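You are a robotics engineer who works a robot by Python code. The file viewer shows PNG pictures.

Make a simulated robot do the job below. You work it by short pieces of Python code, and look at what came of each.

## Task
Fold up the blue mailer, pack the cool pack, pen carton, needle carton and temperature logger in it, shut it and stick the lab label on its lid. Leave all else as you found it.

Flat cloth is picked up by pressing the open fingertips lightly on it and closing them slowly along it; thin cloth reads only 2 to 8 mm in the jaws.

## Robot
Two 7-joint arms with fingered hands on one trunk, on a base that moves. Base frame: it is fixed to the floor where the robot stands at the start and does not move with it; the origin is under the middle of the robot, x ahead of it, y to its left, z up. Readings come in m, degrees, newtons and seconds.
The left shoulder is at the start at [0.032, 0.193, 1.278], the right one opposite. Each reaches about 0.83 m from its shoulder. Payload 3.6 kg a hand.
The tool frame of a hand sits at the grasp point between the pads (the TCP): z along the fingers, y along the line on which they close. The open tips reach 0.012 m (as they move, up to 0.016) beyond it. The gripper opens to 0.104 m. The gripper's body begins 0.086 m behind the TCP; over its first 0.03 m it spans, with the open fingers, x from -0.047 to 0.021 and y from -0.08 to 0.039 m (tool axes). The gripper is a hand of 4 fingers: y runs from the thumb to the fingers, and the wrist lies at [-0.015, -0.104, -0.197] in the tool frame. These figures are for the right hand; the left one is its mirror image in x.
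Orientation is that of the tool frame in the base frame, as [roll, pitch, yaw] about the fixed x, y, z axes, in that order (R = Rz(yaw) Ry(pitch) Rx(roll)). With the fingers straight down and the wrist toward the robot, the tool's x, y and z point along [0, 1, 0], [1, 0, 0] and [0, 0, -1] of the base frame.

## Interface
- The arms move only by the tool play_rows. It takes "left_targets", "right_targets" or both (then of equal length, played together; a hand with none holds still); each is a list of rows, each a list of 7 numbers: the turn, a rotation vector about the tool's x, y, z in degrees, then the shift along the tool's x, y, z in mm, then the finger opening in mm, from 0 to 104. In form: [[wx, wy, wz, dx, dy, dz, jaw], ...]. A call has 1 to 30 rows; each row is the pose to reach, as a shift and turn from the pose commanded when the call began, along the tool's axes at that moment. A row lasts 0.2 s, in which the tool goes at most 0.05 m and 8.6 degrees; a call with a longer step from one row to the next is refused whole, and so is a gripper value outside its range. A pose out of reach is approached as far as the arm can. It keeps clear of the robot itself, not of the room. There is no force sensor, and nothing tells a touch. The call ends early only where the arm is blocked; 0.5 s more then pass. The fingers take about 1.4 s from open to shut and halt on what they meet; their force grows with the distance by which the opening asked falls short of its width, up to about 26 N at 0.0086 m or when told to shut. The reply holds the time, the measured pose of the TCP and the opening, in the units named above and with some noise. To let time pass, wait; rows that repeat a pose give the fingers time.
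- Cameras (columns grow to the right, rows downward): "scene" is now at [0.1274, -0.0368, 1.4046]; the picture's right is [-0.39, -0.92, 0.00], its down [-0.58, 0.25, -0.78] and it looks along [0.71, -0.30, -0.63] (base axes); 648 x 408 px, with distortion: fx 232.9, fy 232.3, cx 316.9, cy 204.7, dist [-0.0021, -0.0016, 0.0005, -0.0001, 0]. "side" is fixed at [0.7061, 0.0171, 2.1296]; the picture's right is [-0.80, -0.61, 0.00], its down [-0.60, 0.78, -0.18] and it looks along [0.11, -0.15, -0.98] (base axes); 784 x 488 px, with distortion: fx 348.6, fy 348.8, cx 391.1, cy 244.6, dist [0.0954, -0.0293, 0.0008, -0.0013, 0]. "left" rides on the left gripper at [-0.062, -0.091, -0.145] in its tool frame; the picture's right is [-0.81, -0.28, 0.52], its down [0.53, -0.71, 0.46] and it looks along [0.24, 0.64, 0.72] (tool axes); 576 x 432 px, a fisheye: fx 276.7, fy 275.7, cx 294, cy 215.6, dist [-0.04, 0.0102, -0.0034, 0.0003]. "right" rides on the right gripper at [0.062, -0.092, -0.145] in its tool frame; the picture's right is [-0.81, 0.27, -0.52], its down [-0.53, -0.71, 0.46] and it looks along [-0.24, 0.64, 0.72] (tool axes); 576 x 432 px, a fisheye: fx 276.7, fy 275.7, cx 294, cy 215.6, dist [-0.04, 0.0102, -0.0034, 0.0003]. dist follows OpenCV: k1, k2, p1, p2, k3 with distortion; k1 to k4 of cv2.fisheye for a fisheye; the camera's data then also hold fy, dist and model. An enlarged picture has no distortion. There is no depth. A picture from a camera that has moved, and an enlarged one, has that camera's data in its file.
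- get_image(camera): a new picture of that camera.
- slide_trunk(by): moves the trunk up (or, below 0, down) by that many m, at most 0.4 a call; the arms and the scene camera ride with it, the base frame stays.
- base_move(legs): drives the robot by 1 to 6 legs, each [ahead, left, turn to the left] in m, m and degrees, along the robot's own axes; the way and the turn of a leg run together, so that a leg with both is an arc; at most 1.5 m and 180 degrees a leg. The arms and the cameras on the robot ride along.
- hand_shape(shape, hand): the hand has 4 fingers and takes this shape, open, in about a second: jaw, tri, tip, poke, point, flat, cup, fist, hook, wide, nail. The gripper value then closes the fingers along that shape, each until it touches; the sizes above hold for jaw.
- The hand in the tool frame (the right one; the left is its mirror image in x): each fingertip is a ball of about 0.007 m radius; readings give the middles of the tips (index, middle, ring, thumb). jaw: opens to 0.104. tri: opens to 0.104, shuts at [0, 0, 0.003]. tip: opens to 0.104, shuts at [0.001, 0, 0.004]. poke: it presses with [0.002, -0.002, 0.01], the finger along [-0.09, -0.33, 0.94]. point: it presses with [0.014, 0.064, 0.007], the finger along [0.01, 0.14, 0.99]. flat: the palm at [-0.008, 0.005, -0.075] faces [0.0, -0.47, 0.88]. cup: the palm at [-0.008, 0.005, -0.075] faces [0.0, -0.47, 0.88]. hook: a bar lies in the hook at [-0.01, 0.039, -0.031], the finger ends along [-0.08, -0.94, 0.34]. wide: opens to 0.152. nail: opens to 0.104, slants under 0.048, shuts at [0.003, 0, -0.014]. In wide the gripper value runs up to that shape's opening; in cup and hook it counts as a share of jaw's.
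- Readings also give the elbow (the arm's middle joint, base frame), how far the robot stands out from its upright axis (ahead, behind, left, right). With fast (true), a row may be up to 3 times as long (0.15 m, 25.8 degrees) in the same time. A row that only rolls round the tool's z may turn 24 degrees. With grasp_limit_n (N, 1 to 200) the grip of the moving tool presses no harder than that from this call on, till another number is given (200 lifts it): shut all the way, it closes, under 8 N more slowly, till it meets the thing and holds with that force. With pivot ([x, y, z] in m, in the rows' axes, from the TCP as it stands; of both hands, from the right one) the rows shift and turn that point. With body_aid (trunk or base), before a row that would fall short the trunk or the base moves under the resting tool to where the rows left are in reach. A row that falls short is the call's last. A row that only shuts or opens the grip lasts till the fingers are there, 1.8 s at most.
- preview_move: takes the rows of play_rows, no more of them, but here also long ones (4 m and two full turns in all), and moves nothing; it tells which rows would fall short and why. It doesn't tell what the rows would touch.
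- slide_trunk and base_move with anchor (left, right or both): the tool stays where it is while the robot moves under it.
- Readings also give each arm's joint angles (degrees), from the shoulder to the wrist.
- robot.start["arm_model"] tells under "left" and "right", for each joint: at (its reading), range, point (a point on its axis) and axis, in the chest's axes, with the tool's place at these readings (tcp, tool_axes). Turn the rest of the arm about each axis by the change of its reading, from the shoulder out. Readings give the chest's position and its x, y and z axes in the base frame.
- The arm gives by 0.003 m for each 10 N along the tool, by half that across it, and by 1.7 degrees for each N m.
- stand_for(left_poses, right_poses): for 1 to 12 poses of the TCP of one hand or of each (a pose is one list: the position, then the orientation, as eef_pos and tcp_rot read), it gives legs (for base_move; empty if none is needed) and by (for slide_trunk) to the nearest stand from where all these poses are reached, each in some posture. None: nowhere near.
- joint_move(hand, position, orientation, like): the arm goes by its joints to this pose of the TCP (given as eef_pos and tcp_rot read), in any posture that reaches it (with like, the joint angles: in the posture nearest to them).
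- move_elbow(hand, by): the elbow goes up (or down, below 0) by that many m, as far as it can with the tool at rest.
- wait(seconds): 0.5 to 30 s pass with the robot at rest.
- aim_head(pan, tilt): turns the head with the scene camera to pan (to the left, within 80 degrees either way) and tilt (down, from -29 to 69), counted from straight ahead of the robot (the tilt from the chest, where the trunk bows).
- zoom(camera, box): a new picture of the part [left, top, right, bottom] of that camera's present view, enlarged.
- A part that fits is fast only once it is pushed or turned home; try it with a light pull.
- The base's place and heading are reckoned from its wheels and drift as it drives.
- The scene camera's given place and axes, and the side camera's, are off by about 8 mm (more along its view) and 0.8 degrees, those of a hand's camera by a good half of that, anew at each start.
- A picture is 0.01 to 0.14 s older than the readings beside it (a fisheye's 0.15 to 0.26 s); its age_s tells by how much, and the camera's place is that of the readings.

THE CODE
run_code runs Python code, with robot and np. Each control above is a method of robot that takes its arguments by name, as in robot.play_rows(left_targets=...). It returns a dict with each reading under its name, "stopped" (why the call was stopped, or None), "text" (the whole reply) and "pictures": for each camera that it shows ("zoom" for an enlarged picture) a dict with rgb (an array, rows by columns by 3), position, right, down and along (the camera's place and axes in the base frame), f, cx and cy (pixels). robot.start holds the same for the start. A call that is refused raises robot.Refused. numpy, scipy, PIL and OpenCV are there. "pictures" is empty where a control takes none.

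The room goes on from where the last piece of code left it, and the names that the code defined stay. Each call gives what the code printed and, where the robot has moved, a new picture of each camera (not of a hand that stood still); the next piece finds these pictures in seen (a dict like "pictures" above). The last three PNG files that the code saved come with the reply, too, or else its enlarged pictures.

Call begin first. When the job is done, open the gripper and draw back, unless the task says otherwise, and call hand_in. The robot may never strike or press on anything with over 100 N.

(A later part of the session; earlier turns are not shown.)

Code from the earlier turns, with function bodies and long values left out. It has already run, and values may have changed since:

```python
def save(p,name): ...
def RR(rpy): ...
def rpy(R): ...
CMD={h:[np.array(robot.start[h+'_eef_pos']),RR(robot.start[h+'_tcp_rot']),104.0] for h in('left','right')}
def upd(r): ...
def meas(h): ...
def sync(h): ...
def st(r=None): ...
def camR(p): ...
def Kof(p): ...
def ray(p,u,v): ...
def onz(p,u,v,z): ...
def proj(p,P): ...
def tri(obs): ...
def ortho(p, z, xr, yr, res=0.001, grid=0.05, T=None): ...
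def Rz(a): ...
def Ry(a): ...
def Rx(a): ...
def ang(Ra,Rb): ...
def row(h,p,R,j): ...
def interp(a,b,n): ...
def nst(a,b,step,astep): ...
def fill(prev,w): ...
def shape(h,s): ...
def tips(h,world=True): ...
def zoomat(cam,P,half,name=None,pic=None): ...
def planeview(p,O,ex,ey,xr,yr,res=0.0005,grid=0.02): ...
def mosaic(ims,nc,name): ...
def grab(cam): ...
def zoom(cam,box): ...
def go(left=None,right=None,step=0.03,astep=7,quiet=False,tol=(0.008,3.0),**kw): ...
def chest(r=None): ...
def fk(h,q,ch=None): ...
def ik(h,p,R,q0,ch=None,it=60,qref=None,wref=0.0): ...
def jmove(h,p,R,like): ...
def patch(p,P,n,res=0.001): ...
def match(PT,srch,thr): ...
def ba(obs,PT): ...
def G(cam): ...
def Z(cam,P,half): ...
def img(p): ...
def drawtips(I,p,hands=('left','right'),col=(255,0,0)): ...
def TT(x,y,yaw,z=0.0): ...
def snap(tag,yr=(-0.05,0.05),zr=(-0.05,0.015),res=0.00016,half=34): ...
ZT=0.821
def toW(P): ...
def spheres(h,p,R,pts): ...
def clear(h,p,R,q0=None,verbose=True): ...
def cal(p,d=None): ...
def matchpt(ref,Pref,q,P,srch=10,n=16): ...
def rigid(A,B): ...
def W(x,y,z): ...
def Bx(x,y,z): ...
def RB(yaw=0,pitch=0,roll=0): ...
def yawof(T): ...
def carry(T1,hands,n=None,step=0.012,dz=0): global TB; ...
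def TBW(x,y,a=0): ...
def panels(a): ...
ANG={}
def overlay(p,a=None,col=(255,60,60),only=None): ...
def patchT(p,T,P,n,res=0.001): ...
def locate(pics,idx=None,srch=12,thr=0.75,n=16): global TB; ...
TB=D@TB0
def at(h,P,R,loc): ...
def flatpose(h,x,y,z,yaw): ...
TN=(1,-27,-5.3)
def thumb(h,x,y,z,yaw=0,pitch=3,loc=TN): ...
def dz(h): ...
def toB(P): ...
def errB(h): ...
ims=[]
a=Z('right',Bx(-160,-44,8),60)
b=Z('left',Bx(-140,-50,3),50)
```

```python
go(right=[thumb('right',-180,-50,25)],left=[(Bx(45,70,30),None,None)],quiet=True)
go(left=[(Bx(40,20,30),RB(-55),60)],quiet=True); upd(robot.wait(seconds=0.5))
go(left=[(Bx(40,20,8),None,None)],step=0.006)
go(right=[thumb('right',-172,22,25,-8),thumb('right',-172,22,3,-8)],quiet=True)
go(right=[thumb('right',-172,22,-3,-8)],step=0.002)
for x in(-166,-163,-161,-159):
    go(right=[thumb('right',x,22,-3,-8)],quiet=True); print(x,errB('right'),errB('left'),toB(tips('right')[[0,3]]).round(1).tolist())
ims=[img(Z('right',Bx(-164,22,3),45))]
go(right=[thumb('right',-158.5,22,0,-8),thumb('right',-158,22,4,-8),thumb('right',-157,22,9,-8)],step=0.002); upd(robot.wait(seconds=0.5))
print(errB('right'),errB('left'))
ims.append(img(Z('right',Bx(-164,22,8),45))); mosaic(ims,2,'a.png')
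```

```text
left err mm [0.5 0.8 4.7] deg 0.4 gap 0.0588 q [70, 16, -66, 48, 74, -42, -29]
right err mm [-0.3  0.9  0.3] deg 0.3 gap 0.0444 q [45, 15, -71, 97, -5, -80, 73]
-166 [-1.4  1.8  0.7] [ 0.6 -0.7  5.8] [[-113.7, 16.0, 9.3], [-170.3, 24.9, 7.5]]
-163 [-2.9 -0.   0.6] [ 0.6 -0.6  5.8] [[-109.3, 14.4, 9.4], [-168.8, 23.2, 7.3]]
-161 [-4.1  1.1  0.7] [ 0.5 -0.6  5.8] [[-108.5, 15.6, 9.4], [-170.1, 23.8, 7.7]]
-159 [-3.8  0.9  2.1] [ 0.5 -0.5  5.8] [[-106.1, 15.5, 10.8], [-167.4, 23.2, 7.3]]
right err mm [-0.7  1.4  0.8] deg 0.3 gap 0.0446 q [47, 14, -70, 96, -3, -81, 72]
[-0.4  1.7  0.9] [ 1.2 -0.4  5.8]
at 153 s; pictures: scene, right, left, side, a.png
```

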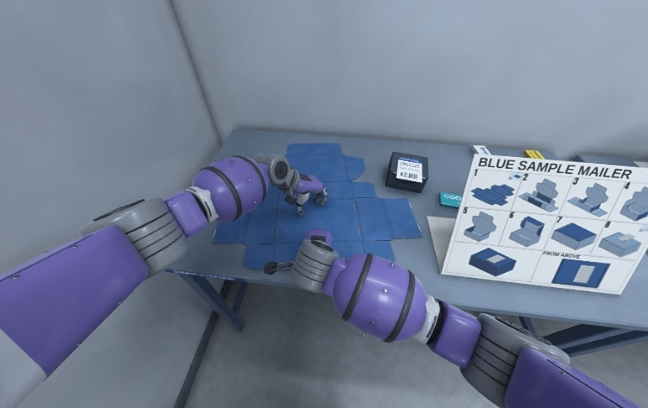

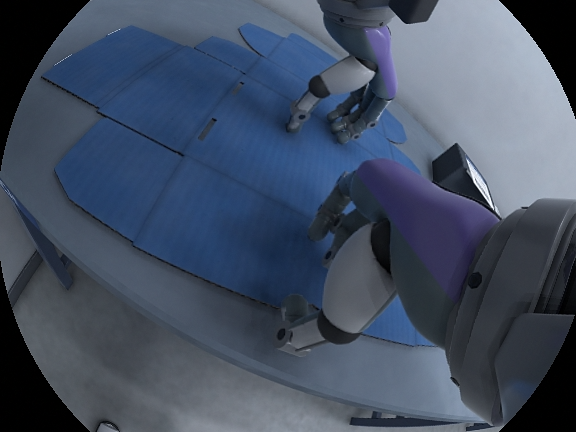

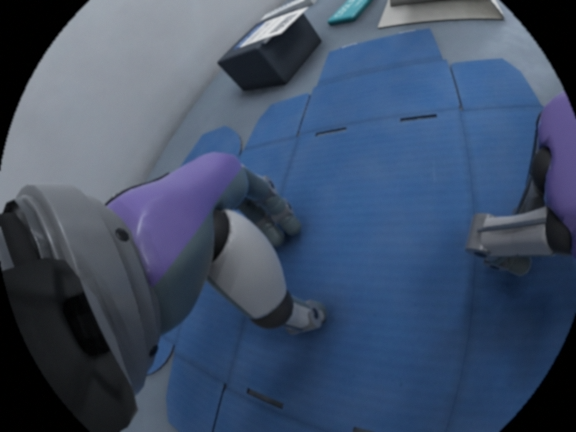

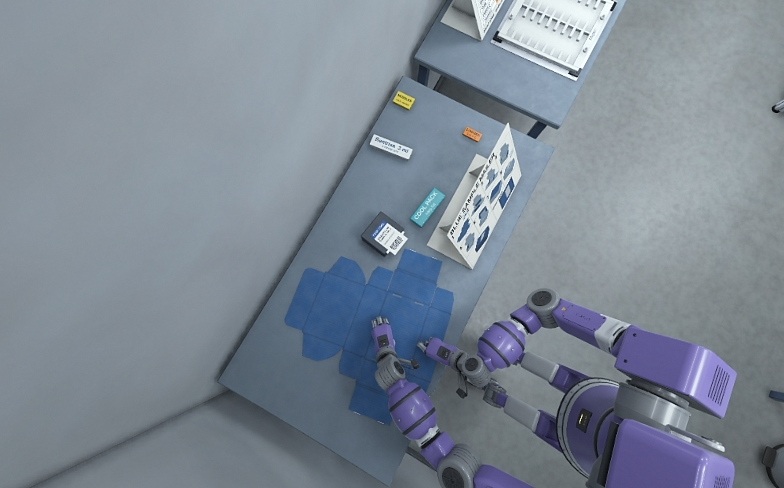

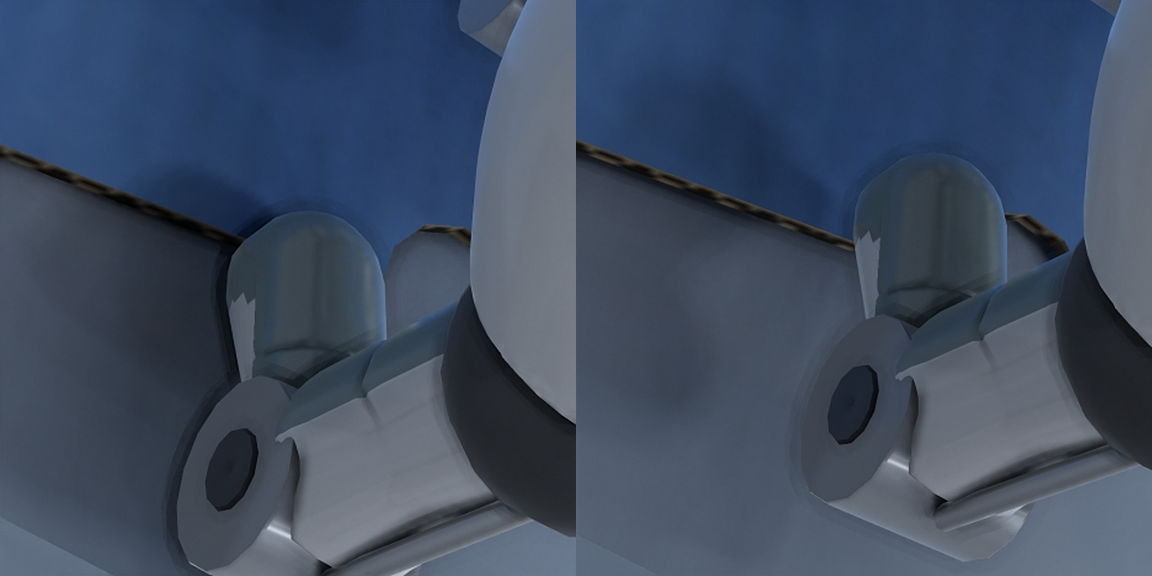

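```python
def tb(h): return toB(tips(h)[[0,3]]).round(1).tolist()
go(right=[thumb('right',-175,30,12,-8,9),thumb('right',-175,30,3,-8,9)],quiet=True)
for z in(0,-2,-3,-4,-5):
    go(right=[thumb('right',-175,30,z,-8,9)],quiet=True); print(z,errB('right'),tb('right'))
a=Z('left',Bx(-150,25,10),60); 
for x in(-168,-165,-163,-161):
    go(right=[thumb('right',x,30,-4,-8,9)],quiet=True); print(x,errB('right'),errB('left'),tb('right'))
ims=[img(Z('right',Bx(-164,30,3),45))]
go(right=[thumb('right',-161,30,-1,-8,9),thumb('right',-161,30,2,-8,9),thumb('right',-160.5,30,6,-8,9)],step=0.002); upd(robot.wait(seconds=0.5))
print(errB('right'),errB('left'),tb('right'))
ims.append(img(Z('right',Bx(-164,30,8),45))); mosaic(ims,2,'a.png')
```

```text
0 [-0.2  0.3  0.2] [[-120.1, 23.0, 17.9], [-179.5, 30.7, 9.2]]
-2 [-0.8  0.8  1.3] [[-120.7, 23.5, 17.0], [-180.1, 31.2, 8.3]]
-3 [-1.9  0.1  1.1] [[-121.8, 22.8, 15.8], [-181.1, 30.5, 7.1]]
-4 [-1.4  0.3  2. ] [[-121.2, 23.0, 15.7], [-180.6, 30.7, 7.0]]
-5 [-1.5  1.2  4. ] [[-121.4, 23.9, 16.7], [-180.7, 31.6, 8.0]]
-168 [-1.6  1.1  1.5] [ 1.1 -0.3  5.8] [[-114.4, 23.7, 15.1], [-175.0, 32.5, 7.8]]
-165 [-1.8 -0.3  2. ] [ 1.1 -0.3  5.8] [[-111.6, 22.3, 15.6], [-172.2, 31.1, 8.3]]
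-163 [-2.5 -0.3  2.7] [ 1.1 -0.3  5.8] [[-110.3, 22.4, 16.3], [-170.9, 31.1, 9.0]]
-161 [-2.   2.   2.2] [ 1.1 -0.3  5.8] [[-107.8, 24.7, 15.8], [-168.4, 33.4, 8.5]]
right err mm [-1.2  0.3  1.4] deg 0.2 gap 0.0458 q [45, 14, -73, 97, -12, -80, 76]
[-1.1  0.9  1.4] [ 1.2 -0.4  5.8] [[-106.5, 23.6, 25.2], [-167.0, 32.3, 17.5]]
at 161 s; pictures: scene, right, side, a.png
```

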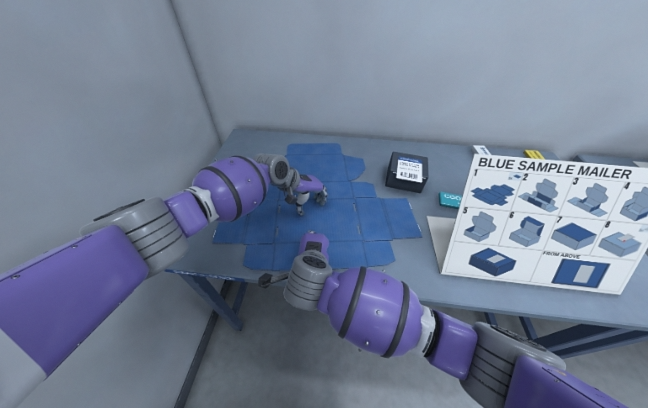

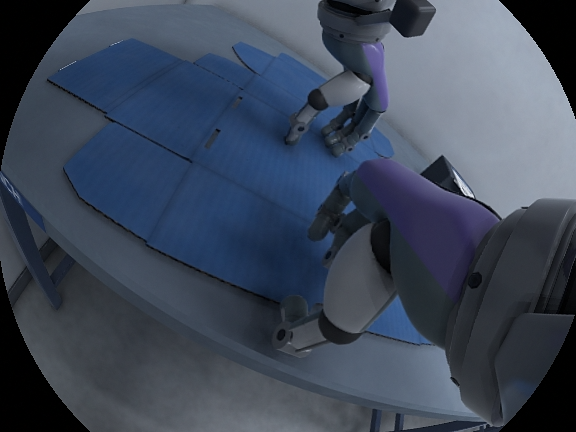

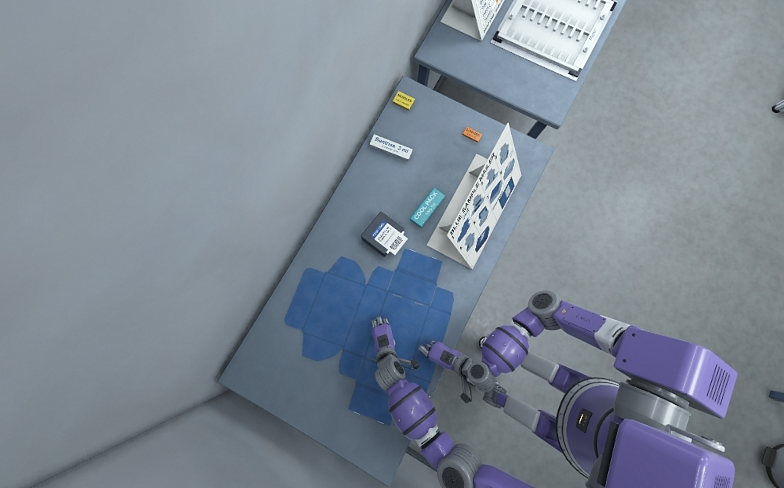

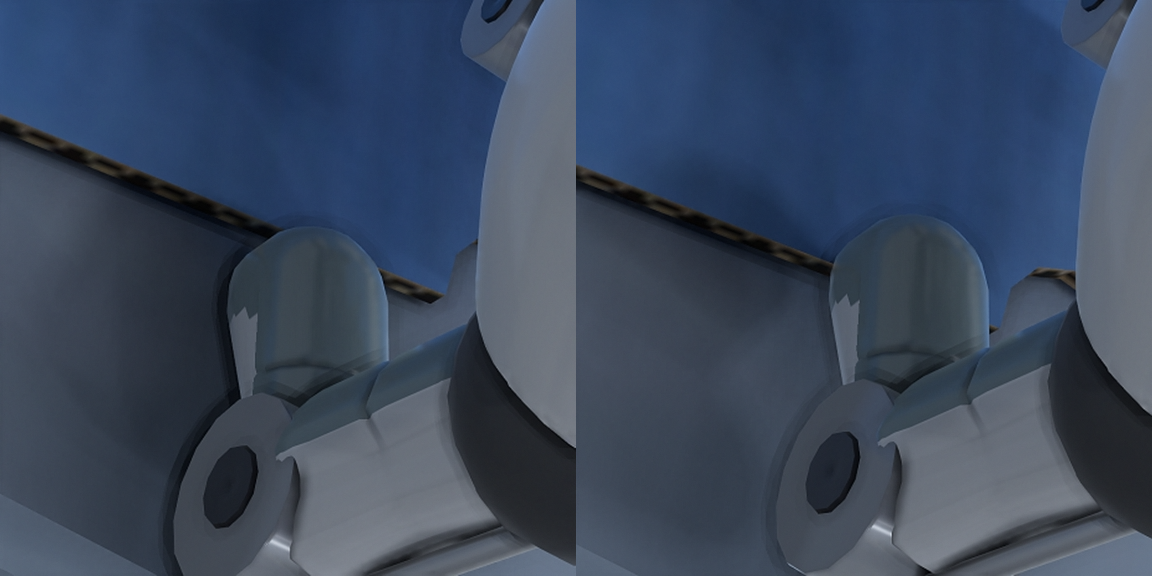

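```python
locate([Z('side',Bx(80,0,0),100)],srch=12)
go(right=[thumb('right',-174,30,6,-8,7),thumb('right',-174,30,-3.5,-8,7)],step=0.004)
ims=[]
for x in(-167,-164,-162,-160,-158,-156):
    go(right=[thumb('right',x,30,-3.5,-8,7)],quiet=True); upd(robot.wait(seconds=0.5)); print(x,errB('right'),errB('left'),tb('right'))
    ims.append(img(Z('right',toB(tips('right')[3])[0]*0+tips('right')[3],40)).resize((400,400)))
mosaic(ims,3,'a.png')
```

```text
n 21 shift [ 3.033  -0.0076] turn 0.00 res 0.02 W [ 0.2036 -0.438 ] yaw 8.94
right err mm [-1.9  1.2  0.9] deg 0.3 gap 0.0456 q [44, 14, -73, 97, -11, -80, 76]
-167 [-1.2  0.1  1.5] [ 1.1 -0.3  5.8] [[-112.5, 22.7, 13.8], [-172.5, 31.3, 6.7]]
-164 [-0.2  0.7  1.8] [ 1.1 -0.3  5.8] [[-108.5, 23.3, 14.1], [-168.5, 31.8, 7.0]]
-162 [-1.7 -0.3  2.8] [ 1.1 -0.3  5.8] [[-108.0, 22.3, 15.1], [-168.7, 30.1, 8.1]]
-160 [-3.  -0.6  2.2] [ 1.  -0.2  5.8] [[-107.3, 22.0, 14.4], [-168.1, 29.7, 7.5]]
-158 [-3.9  1.3  1.8] [ 0.3 -0.2  4.7] [[-106.2, 24.0, 14.0], [-166.2, 31.5, 7.2]]
-156 [-3.9  1.3  1.6] [ 0.  -0.2  4.7] [[-104.2, 23.9, 13.8], [-164.2, 31.5, 7.0]]
at 169 s; pictures: scene, right, side, a.png
```

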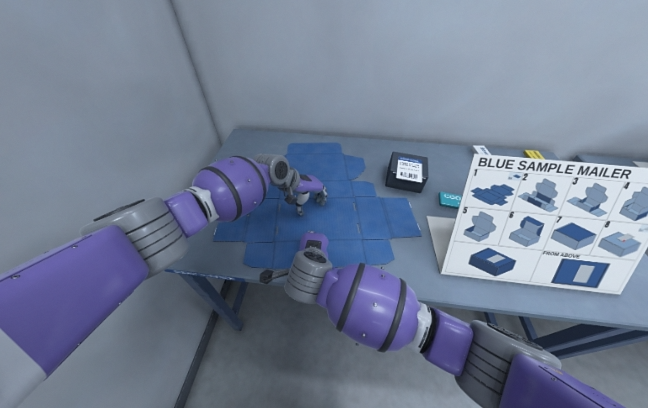

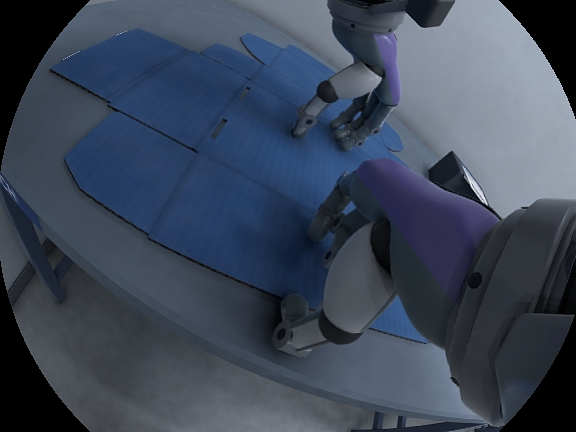

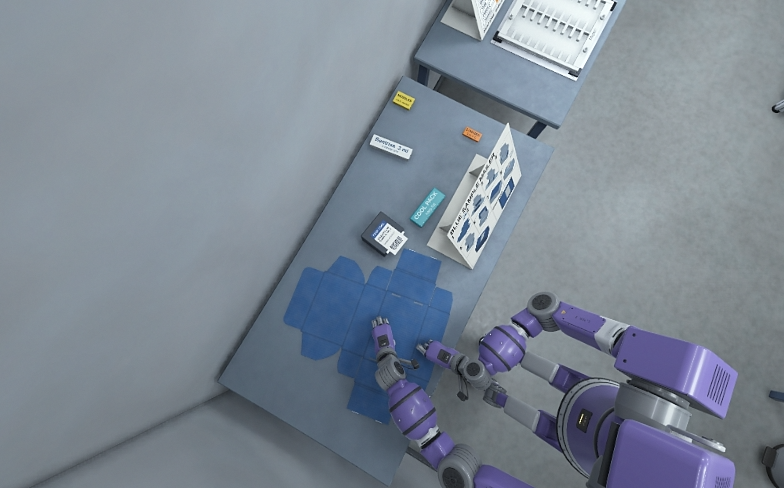

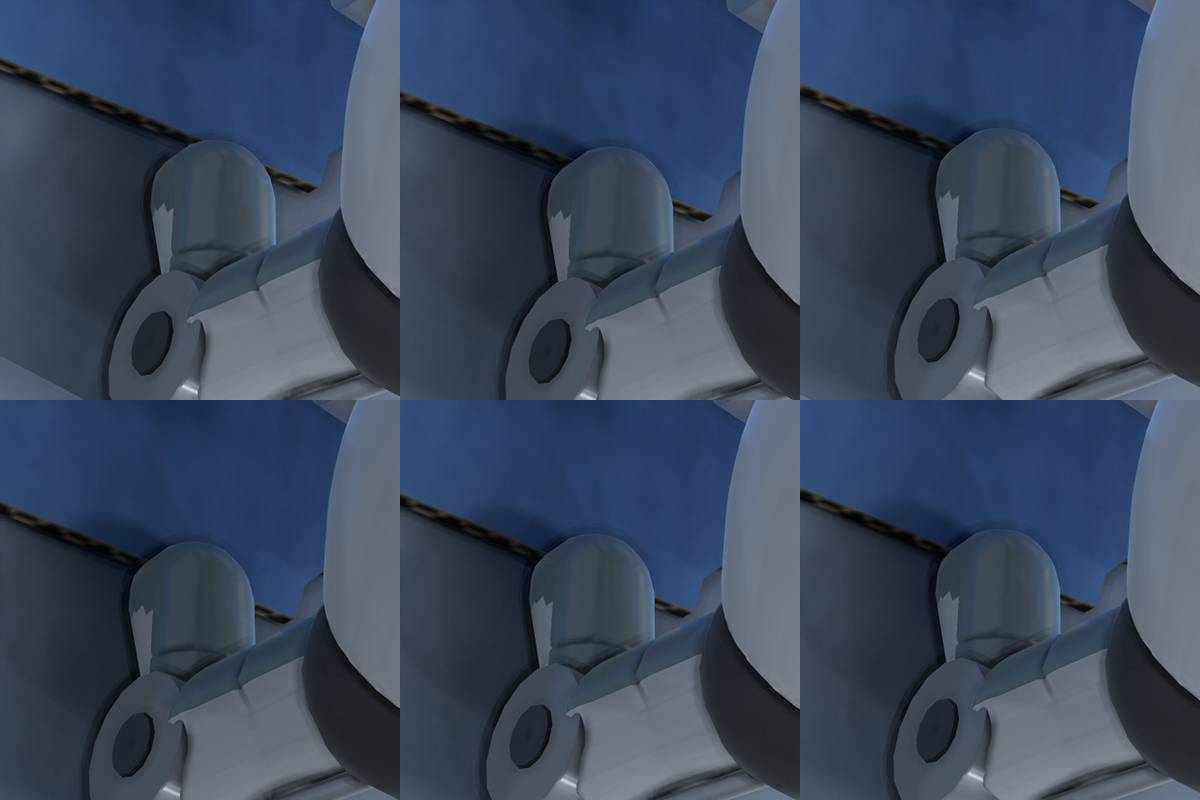

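```python
ims=[]
for z in(-1,2,5,9):
    go(right=[thumb('right',-156,30,z,-8,7)],quiet=True,step=0.0015); upd(robot.wait(seconds=0.5)); print(z,errB('right'),errB('left'),tb('right'))
    ims.append(img(Z('right',tips('right')[3],40)).resize((400,400)))
mosaic(ims,4,'a.png')
```

```text
-1 [-2.3  1.4 -0.8] [ 0.2 -0.3  4.7] [[-102.6, 24.0, 14.0], [-162.6, 31.6, 7.1]]
2 [-2.   1.1 -1.7] [ 0.2 -0.3  4.7] [[-102.3, 23.7, 16.1], [-162.3, 31.2, 9.1]]
5 [-1.6  1.2 -0.9] [ 0.3 -0.3  4.7] [[-102.0, 23.8, 19.9], [-162.0, 31.4, 12.9]]
9 [-0.7  0.4  0.4] [ 0.4 -0.4  4.7] [[-101.1, 23.0, 25.2], [-161.1, 30.7, 18.2]]
at 174 s; pictures: scene, right, side, a.png
```

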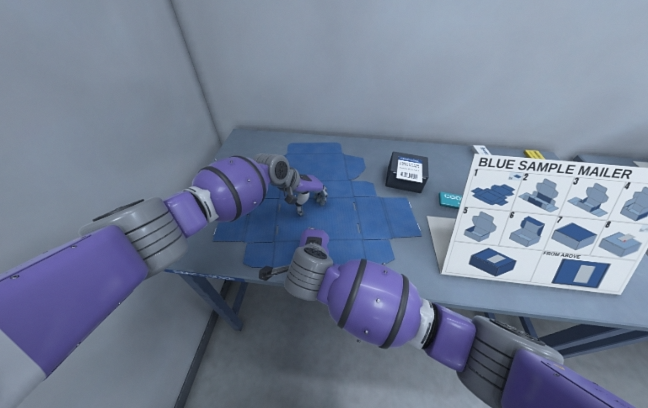

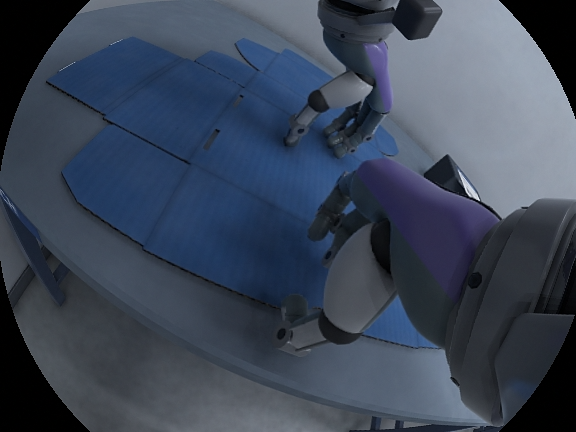

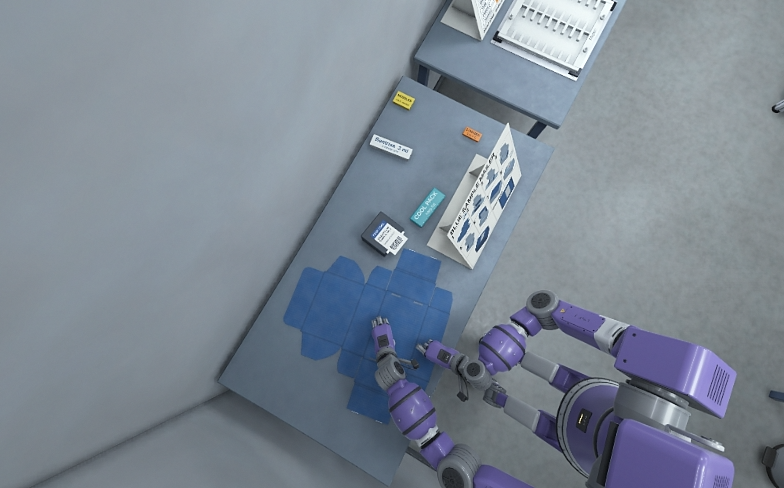

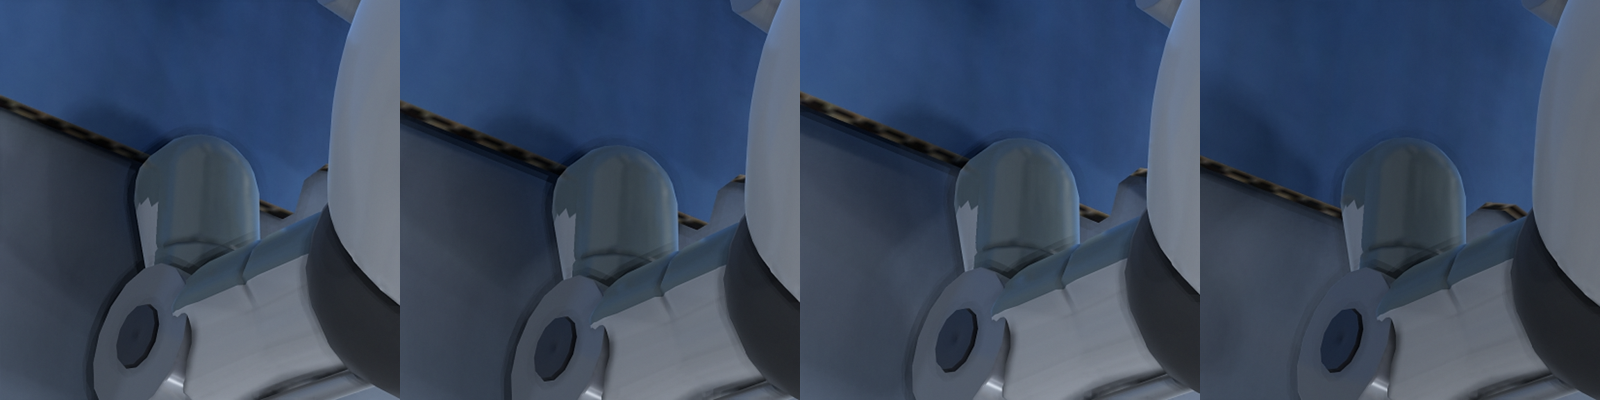

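```python
locate([Z('side',Bx(80,0,0),100)],srch=12)
TC=(1,-30.5,-16)
def th(x,y,z,yaw=-8,pitch=7,h='right'): return thumb(h,x,y,z,yaw,pitch,TC)
go(right=[th(-178,32,16),th(-178,32,6.5)],step=0.004,quiet=True)
w=[th(-172,32,6.3),th(-169,32,6.3),th(-166.5,32,6.3),th(-164.5,32,6.5)]
for a in np.arange(6,46,2.5):
    rho=82.5-0.11*(a-4); w.append(th(-82-rho*np.cos(np.radians(a)),32,1+rho*np.sin(np.radians(a))))
go(right=w); print(errB('right'),tb('right'))
```

```text
n 21 shift [5.2198 0.324 ] turn -0.27 res 0.29 W [ 0.2087 -0.4368] yaw 8.67
right err mm [ 0.2  1.7 -0.1] deg 0.2 gap 0.0454 q [51, 12, -69, 96, -4, -83, 71]
[ 0.7  1.5 -0.1] [[-77.6, 25.3, 60.3], [-137.6, 33.4, 53.4]]
at 180 s; pictures: scene, right, side, 343_zoom.png
```

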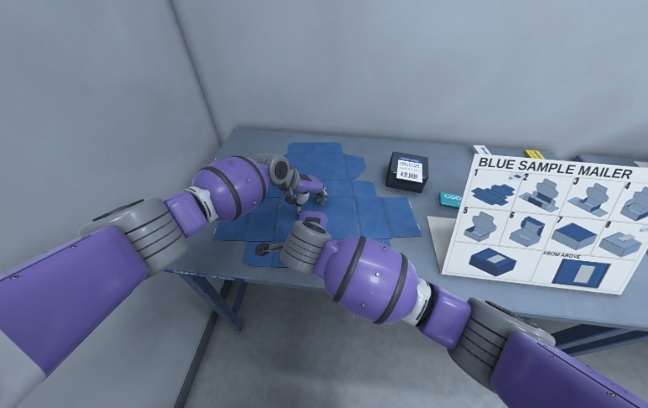

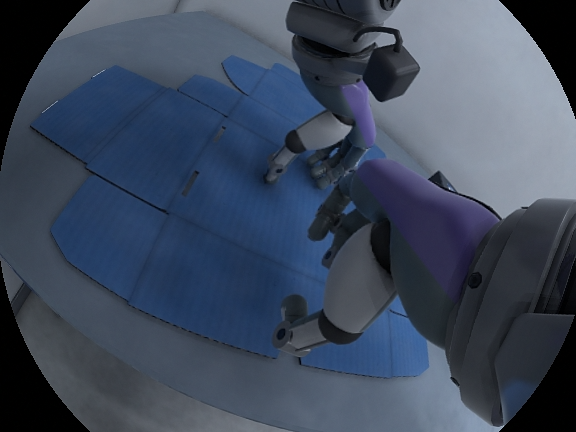

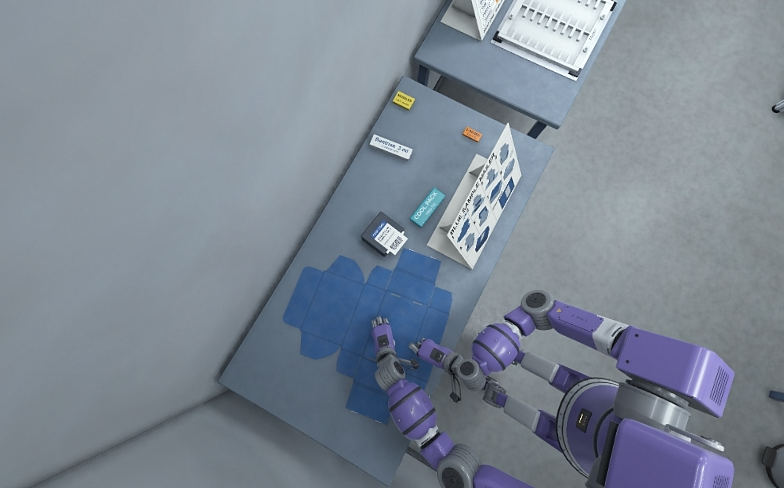

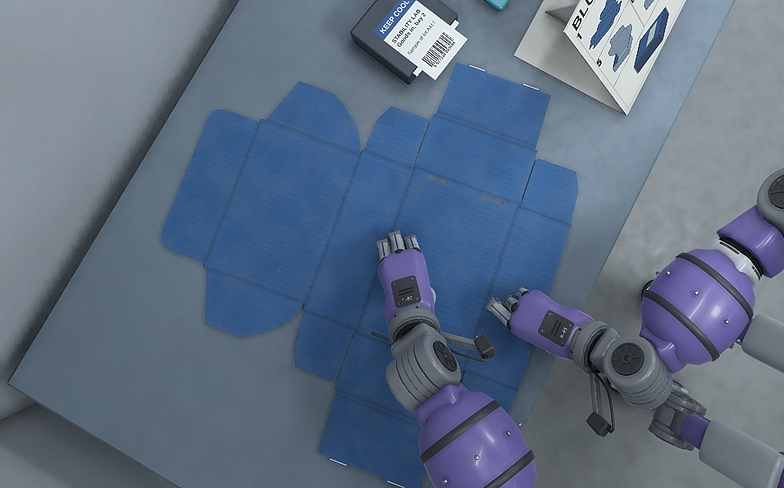

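```python
go(right=[(Bx(-100,-150,130),RB(10,10),45)],left=[(Bx(40,20,40),None,None)],quiet=True)
go(left=[(Bx(-30,170,140),RB(-10,10),45)],quiet=True)
r=upd(robot.slide_trunk(by=-0.06)); sync('left');sync('right'); print(r['text'])
shape('left','poke'); shape('right','poke'); upd(robot.wait(seconds=1))
print(tips('left',False)*1000,tips('right',False)*1000)
locate([Z('side',Bx(80,0,0),100)],srch=12)
PK=(2,1,3.5)
def poke(h,x,y,z,yaw=0,pitch=20,roll=0): R=RB(yaw,pitch,roll); return (at(h,Bx(x,y,z),R,PK),R,None)
clear('left',*poke('left',172,160,7,-10)[:2]); clear('right',*poke('right',172,-165,7,10)[:2]);
clear('left',*poke('left',90,240,7,-10)[:2]); clear('right',*poke('right',90,-215,7,-10)[:2]);
```

```text
time_s: 185.4
left_eef_pos: [0.566, 0.2225, 0.902]
left_tcp_rot: [169.9, -0.3, 98.0]
left_finger_gap: 0.046
left_shape: jaw
left_fingertips: [[-0.0063, 0.0291, 0.0039], [0.0114, 0.03, 0.0036], [0.0276, 0.03, 0.0019], [0.0009, -0.0312, 0.0033]]
left_joint angles: [45.6, 42.7, -28.8, 119.2, 21.6, -72.9, 38.6]
left_elbow: [0.1818, 0.342, 0.9957]
right_eef_pos: [0.5981, -0.1029, 0.8928]
right_tcp_rot: [169.9, -0.2, 118.0]
right_finger_gap: 0.0454
right_shape: nail
right_fingertips: [[0.0013, 0.0307, -0.0141], [-0.0089, -0.0044, -0.047], [-0.0248, -0.0073, -0.0549], [0.0008, -0.0302, -0.0147]]
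right_joint angles: [45.8, 40.0, -35.2, 123.4, 22.9, -70.8, 33.6]
right_elbow: [0.3379, -0.4172, 0.984]
trunk travel left (down, up): [-0.44, 0.096]
robot x, y, heading: [0.0901, -0.0752, 11.5]
stands out: [0.585, 0.26, 0.472, 0.456]
chest position: [0.1319, -0.0679, 1.2169]
chest axes: [[0.8927, 0.1794, -0.4135], [-0.197, 0.9804, 0.0], [0.4054, 0.0815, 0.9105]]
head pan, tilt: [5.0, 47.9]
[[ -3.    0.2   2.8]
 [  9.4  -4.  -47.2]
 [ 25.3  -6.  -54.6]
 [ -6.   -3.6 -41.1]] [[  3.1   2.    3.4]
 [ -8.9  -3.  -46.9]
 [-25.1  -7.5 -55.4]
 [  6.3  -3.4 -41.1]]
n 21 shift [2.3532 0.0029] turn -0.34 res 0.26 W [ 0.211  -0.4365] yaw 8.33
left ik e 0.000 0.0 q [68, 22, -37, 57, 22, -33, 21] {'card': 0.44, 'lwall': 0.241, 'bwall': 0.317, 'other': 0.256}
right ik e 0.000 0.0 q [82, 9, -46, 30, 50, -22, -9] {'card': 0.048, 'lwall': 0.654, 'bwall': 0.266, 'other': 0.255}
left ik e 0.000 0.0 q [51, 40, -30, 84, 25, -37, 25] {'card': 0.502, 'lwall': 0.158, 'bwall': 0.41, 'other': 0.316}
right ik e 0.000 0.0 q [59, 19, -34, 74, 0, -47, 40] {'card': 0.047, 'lwall': 0.661, 'bwall': 0.345, 'other': 0.251}
at 190 s; pictures: scene, right, left, side, 354_zoom.png
```

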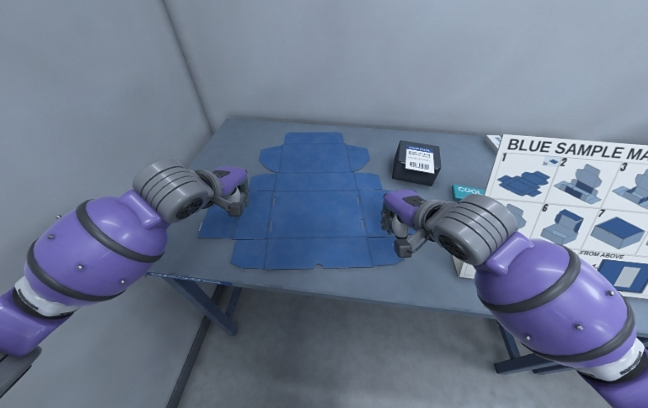

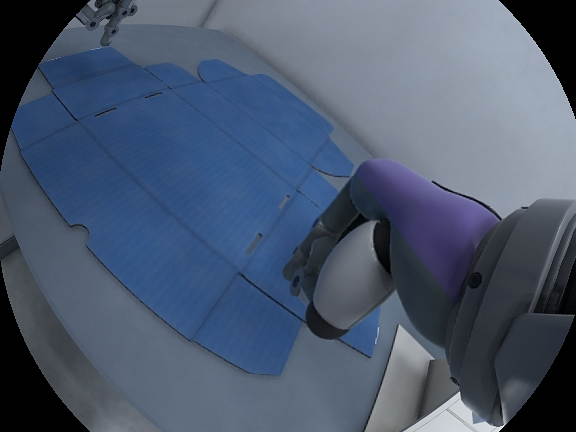

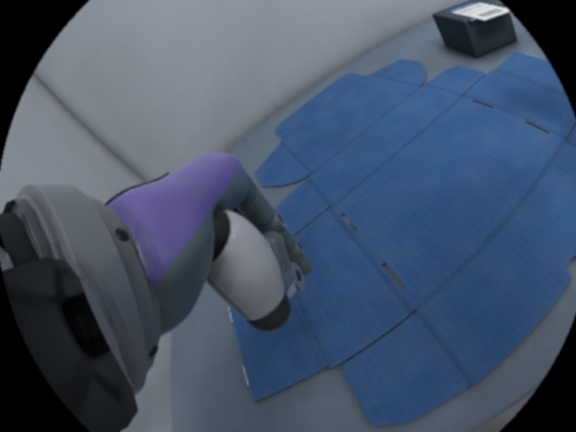

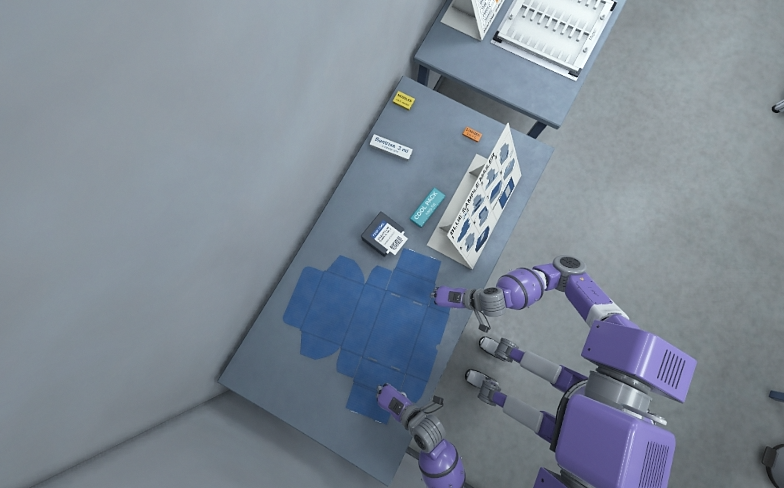

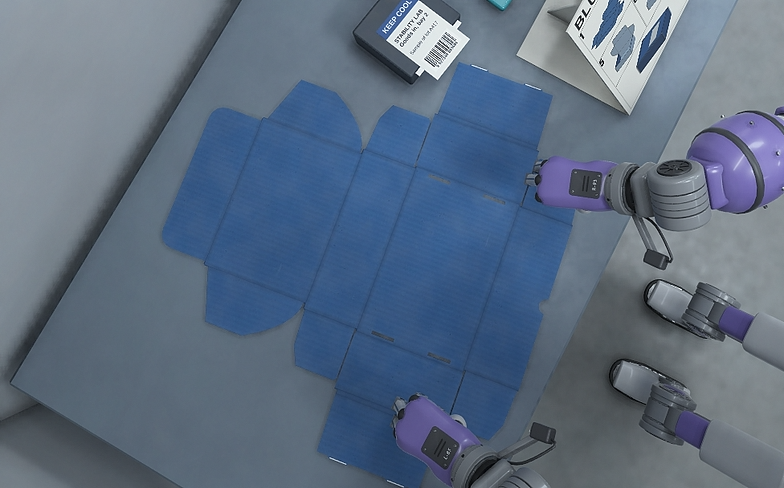

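```python
go(left=[poke('left',120,165,70,-10),poke('left',173,162,40,-10)],right=[poke('right',120,-150,70,0),poke('right',173,-162,40,0)])
clear('right',*meas('right'))
go(left=[poke('left',173,162,10,-10)],right=[poke('right',173,-162,10,0)],step=0.01)
for z in(7,6,5):
    go(left=[poke('left',173,162,z,-10)],right=[poke('right',173,-162,z,0)],quiet=True); print(z,errB('left'),errB('right'),toB(tips('left')[0]),toB(tips('right')[0]))
go(left=[poke('left',164.5,162,5.3,-10)],right=[poke('right',164.5,-162,5.3,0)],step=0.003)
T1=TBW(0.17,-0.434,4.5); carry(T1,('left','right'),step=0.006)
z1=Z('side',Bx(80,0,0),100); locate([z1],srch=20); overlay(z1).save('a.png'); clear('right',*meas('right'))
```

```text
left err mm [-2.1  0.6 -1.5] deg 0.3 gap 0.0001 q [69, 24, -34, 62, 23, -38, 20]
right err mm [-0.8  0.1 -1.6] deg 0.3 gap 0.0001 q [78, 8, -38, 44, 15, -34, 22]
right ik e 0.000 0.0 q [78, 8, -38, 44, 15, -34, 23] {'card': 0.065, 'lwall': 0.622, 'bwall': 0.269, 'other': 0.179}
left err mm [-1.1 -2.3 -0.6] deg 0.1 gap 0.0001 q [68, 22, -34, 57, 22, -33, 19]
right err mm [-1.3  0.6 -2.1] deg 0.3 gap 0.0001 q [78, 6, -38, 36, 15, -27, 22]
7 [-1.9  0.8 -0.5] [-1.4 -0.7 -1.7] [[169.9451 161.9593   6.8458]] [[ 172.5131 -161.5823    5.6677]]
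6 [-1.6  0.6 -0.6] [-1.3 -0.4 -0.9] [[170.2959 161.7426   5.7458]] [[ 171.1126 -162.3937    5.7865]]
5 [-2.   0.6 -0.1] [-1.5 -0.5 -0.2] [[167.9146 162.3148   4.4022]] [[ 173.3373 -163.5276    5.1105]]
left err mm [-0.2  0.4 -0.4] deg 0.2 gap 0.0001 q [66, 22, -34, 60, 21, -34, 20]
right err mm [-1.1 -0.5  0.2] deg 0.3 gap 0.0001 q [76, 7, -38, 41, 13, -29, 23]
left err mm [-0.4 -0.8  0.6] deg 0.2 gap 0.0001 q [61, 27, -34, 70, 24, -35, 19]
right err mm [ 0.  -0.1  0.2] deg 0.3 gap 0.0001 q [63, 14, -36, 66, 3, -42, 34]
n 21 shift [-7.54    0.7713] turn -0.32 res 0.24 W [ 0.1624 -0.4338] yaw 4.18
right ik e 0.000 0.0 q [64, 14, -36, 66, 3, -42, 34] {'card': 0.068, 'lwall': 0.624, 'bwall': 0.328, 'other': 0.18}
at 200 s; pictures: scene, right, left, side, a.png
```

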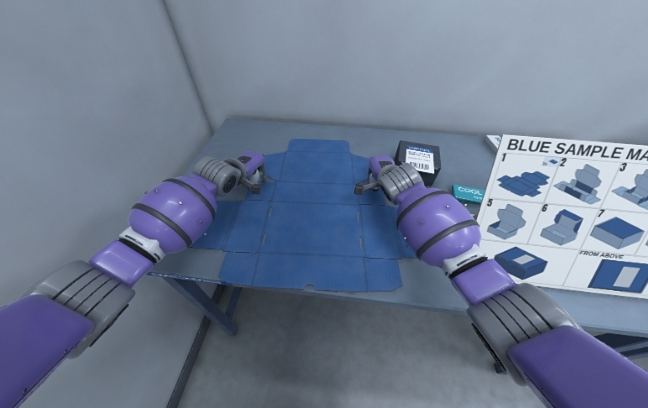

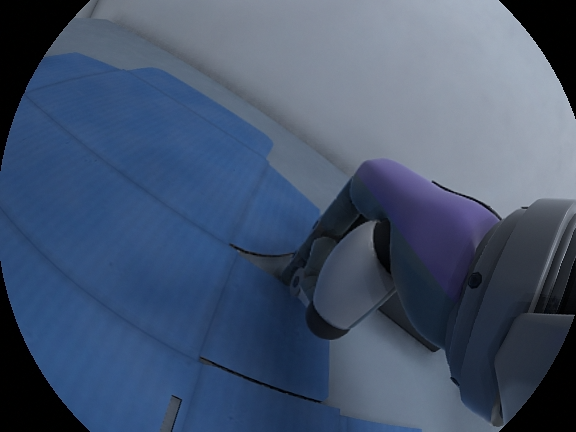

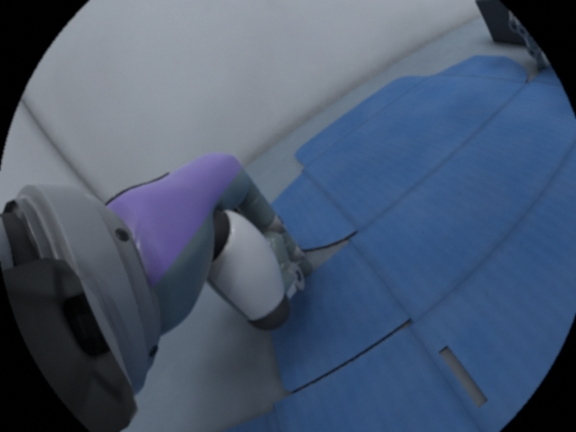

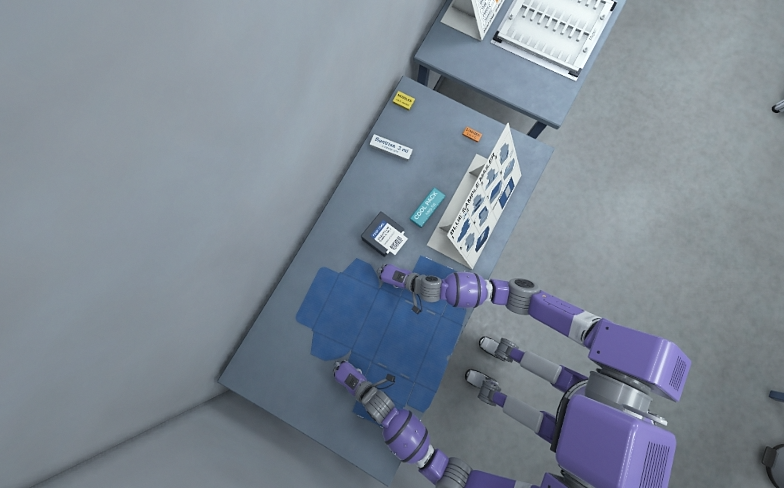

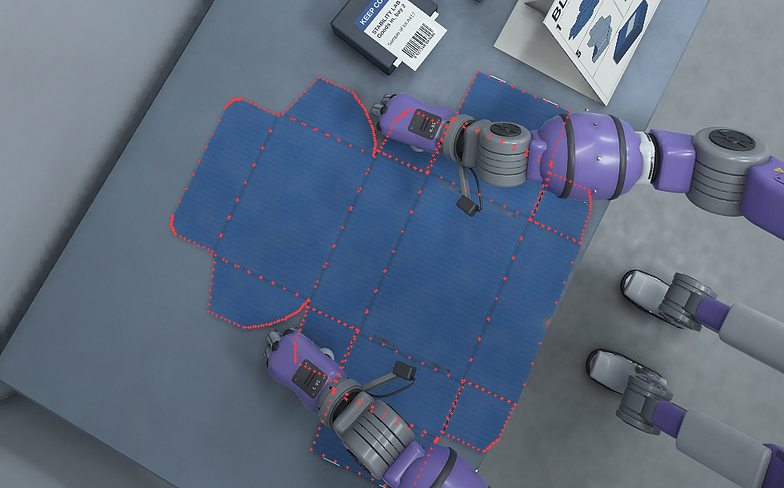

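```python
print(toB(tips('left')[0]),toB(tips('right')[0]))
a=Z('right',tips('right')[0],50); b=Z('left',tips('left')[0],50); mosaic([drawtips(overlay(a),a),drawtips(overlay(b),b)],2,'b.png')
carry(TBW(0.122,-0.428,0),('left','right'),step=0.006)
z1=Z('side',Bx(80,0,0),100); locate([z1],srch=20); print(toB(tips('left')[0]),toB(tips('right')[0]))
go(left=[(CMD['left'][0]+[0,0,0.04],None,None),(Bx(-10,190,140),RB(-10,10),None)],right=[(CMD['right'][0]+[0,0,0.04],None,None),(Bx(-40,-150,140),RB(10,10),None)])
z1=Z('side',Bx(80,0,0),100);z2=Z('scene',Bx(40,0,0),90); locate([z1,z2],srch=10); overlay(z2).save('a.png')
```

```text
[[166.2864 161.3454   6.4736]] [[ 166.6704 -160.6336    5.7189]]
left err mm [-0.2 -1.3  0.4] deg 0.2 gap 0.0001 q [58, 32, -37, 78, 28, -36, 18]
right err mm [-0.7  0.2  0.5] deg 0.1 gap 0.0001 q [54, 16, -33, 83, -5, -52, 40]
n 21 shift [ 4.505  -1.5711] turn 0.55 res 0.34 W [ 0.1265 -0.4296] yaw 0.55
[[166.7991 161.1414   5.1842]] [[ 166.7148 -161.7204    5.921 ]]
left err mm [-0.8 -0.1  0.4] deg 0.4 gap 0.0001 q [45, 61, -23, 128, 41, -67, 36]
right err mm [-1.5 -0.4  0.5] deg 0.4 gap 0.0001 q [46, 29, -31, 138, 14, -98, 37]
n 43 shift [-3.9409  1.7135] turn -0.57 res 0.24 W [ 0.1225 -0.4279] yaw -0.02
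at 205 s; pictures: scene, right, left, side, b.png, a.png
```

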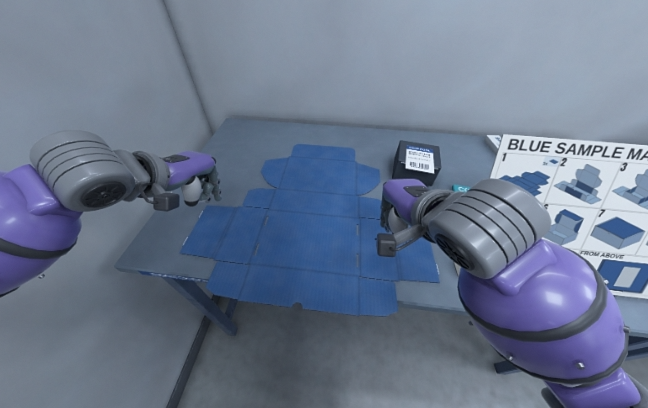

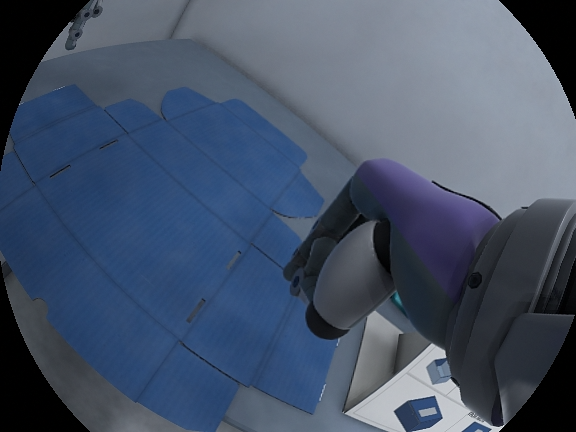

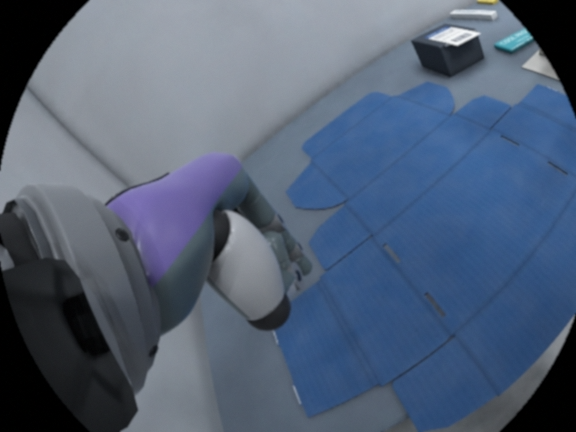

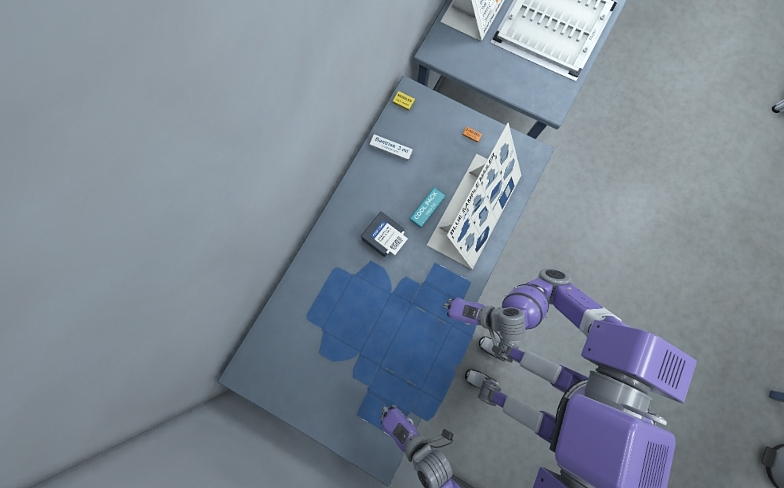

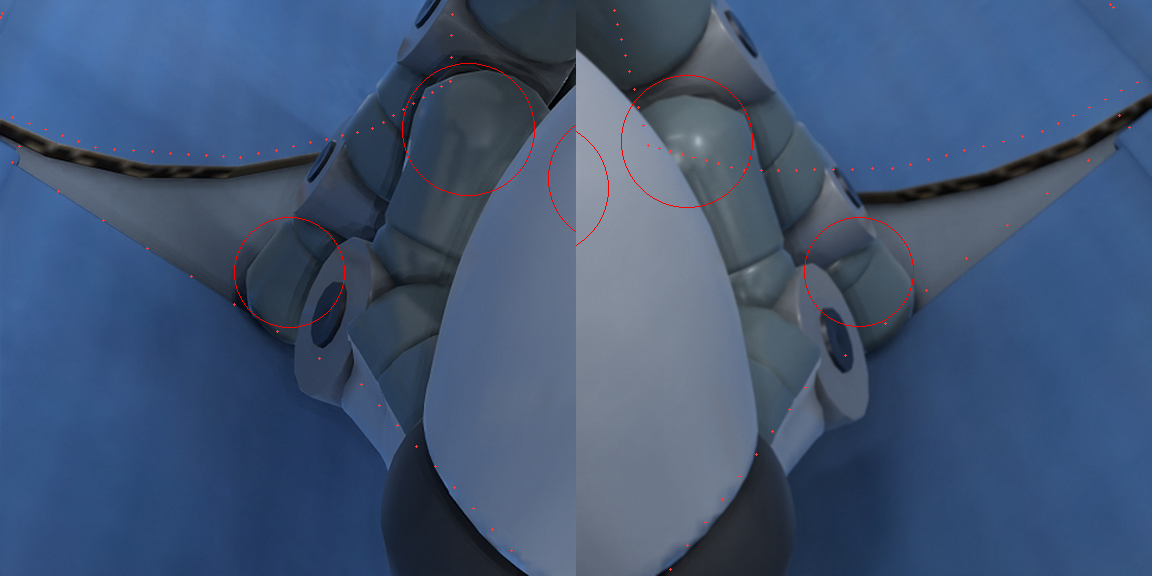

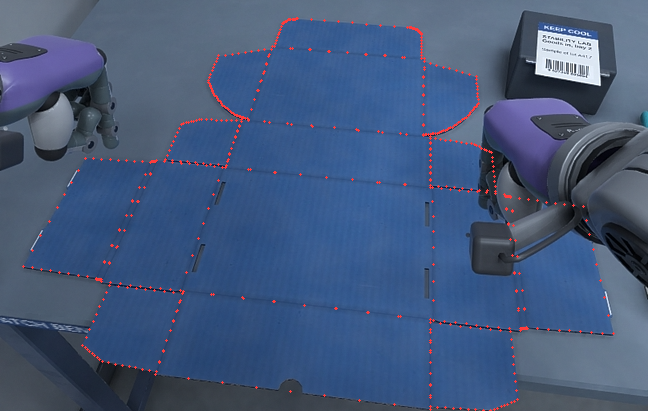

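```python
r=upd(robot.slide_trunk(by=0.06)); sync('left');sync('right')
shape('left','jaw'); shape('right','nail')
go(left=[(None,None,20)],right=[(None,None,45)],quiet=True)
go(left=[(Bx(50,70,80),RB(-50),20),(Bx(50,70,20),None,None)])
go(left=[(Bx(50,70,10.5),None,None)],step=0.004)
clear('right',*th(-185,-35,-12,0,28)[:2])
go(right=[th(-185,-35,80,0,28),th(-185,-35,-12,0,28)])
go(right=[th(-151,-35,-12,0,28)],step=0.012)
def arcF(a0,a1,da=6,rho=68.5,y=-35,yaw=0,pitch=28):
    n=int(np.ceil(abs(a1-a0)/da)); return [th(-82-rho*np.cos(np.radians(a-7)),y,1.5+rho*np.sin(np.radians(a-7)),yaw,pitch) for a in np.linspace(a0,a1,n+1)]
go(right=arcF(0,45)); a=img(G('right'))
go(right=arcF(45,90)); upd(robot.wait(seconds=0.5))
ANG['F']=90; mosaic([a,overlay(G('right'),only=['F','FL','FR']),overlay(G('left'),only=['F','FL','FR'])],3,'a.png')
```

```text
left err mm [-0.3  0.9  0. ] deg 0.2 gap 0.0205 q [54, 28, -45, 74, 62, -55, -30]
left err mm [-0.5 -0.9  2.6] deg 0.4 gap 0.021 q [53, 28, -45, 72, 62, -54, -31]
right ik e 0.000 0.0 q [-1, 8, -49, 104, -67, -54, 73] {'card': 0.297, 'lwall': 0.491, 'bwall': 0.715, 'other': 0.156}
right err mm [ 0.7 -0.5  1.4] deg 0.3 gap 0.0446 q [9, 15, -60, 105, -61, -66, 79]
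right err mm [-0.2  0.3  1.8] deg 0.2 gap 0.0446 q [14, 14, -59, 102, -56, -64, 78]
right err mm [-1.5 -2.5  0.8] deg 0.4 gap 0.0457 q [16, 14, -57, 111, -50, -69, 68]
right err mm [-0.5 -2.   1.8] deg 0.4 gap 0.045 q [22, 12, -54, 111, -43, -70, 62]
at 222 s; pictures: scene, right, left, side, a.png
```

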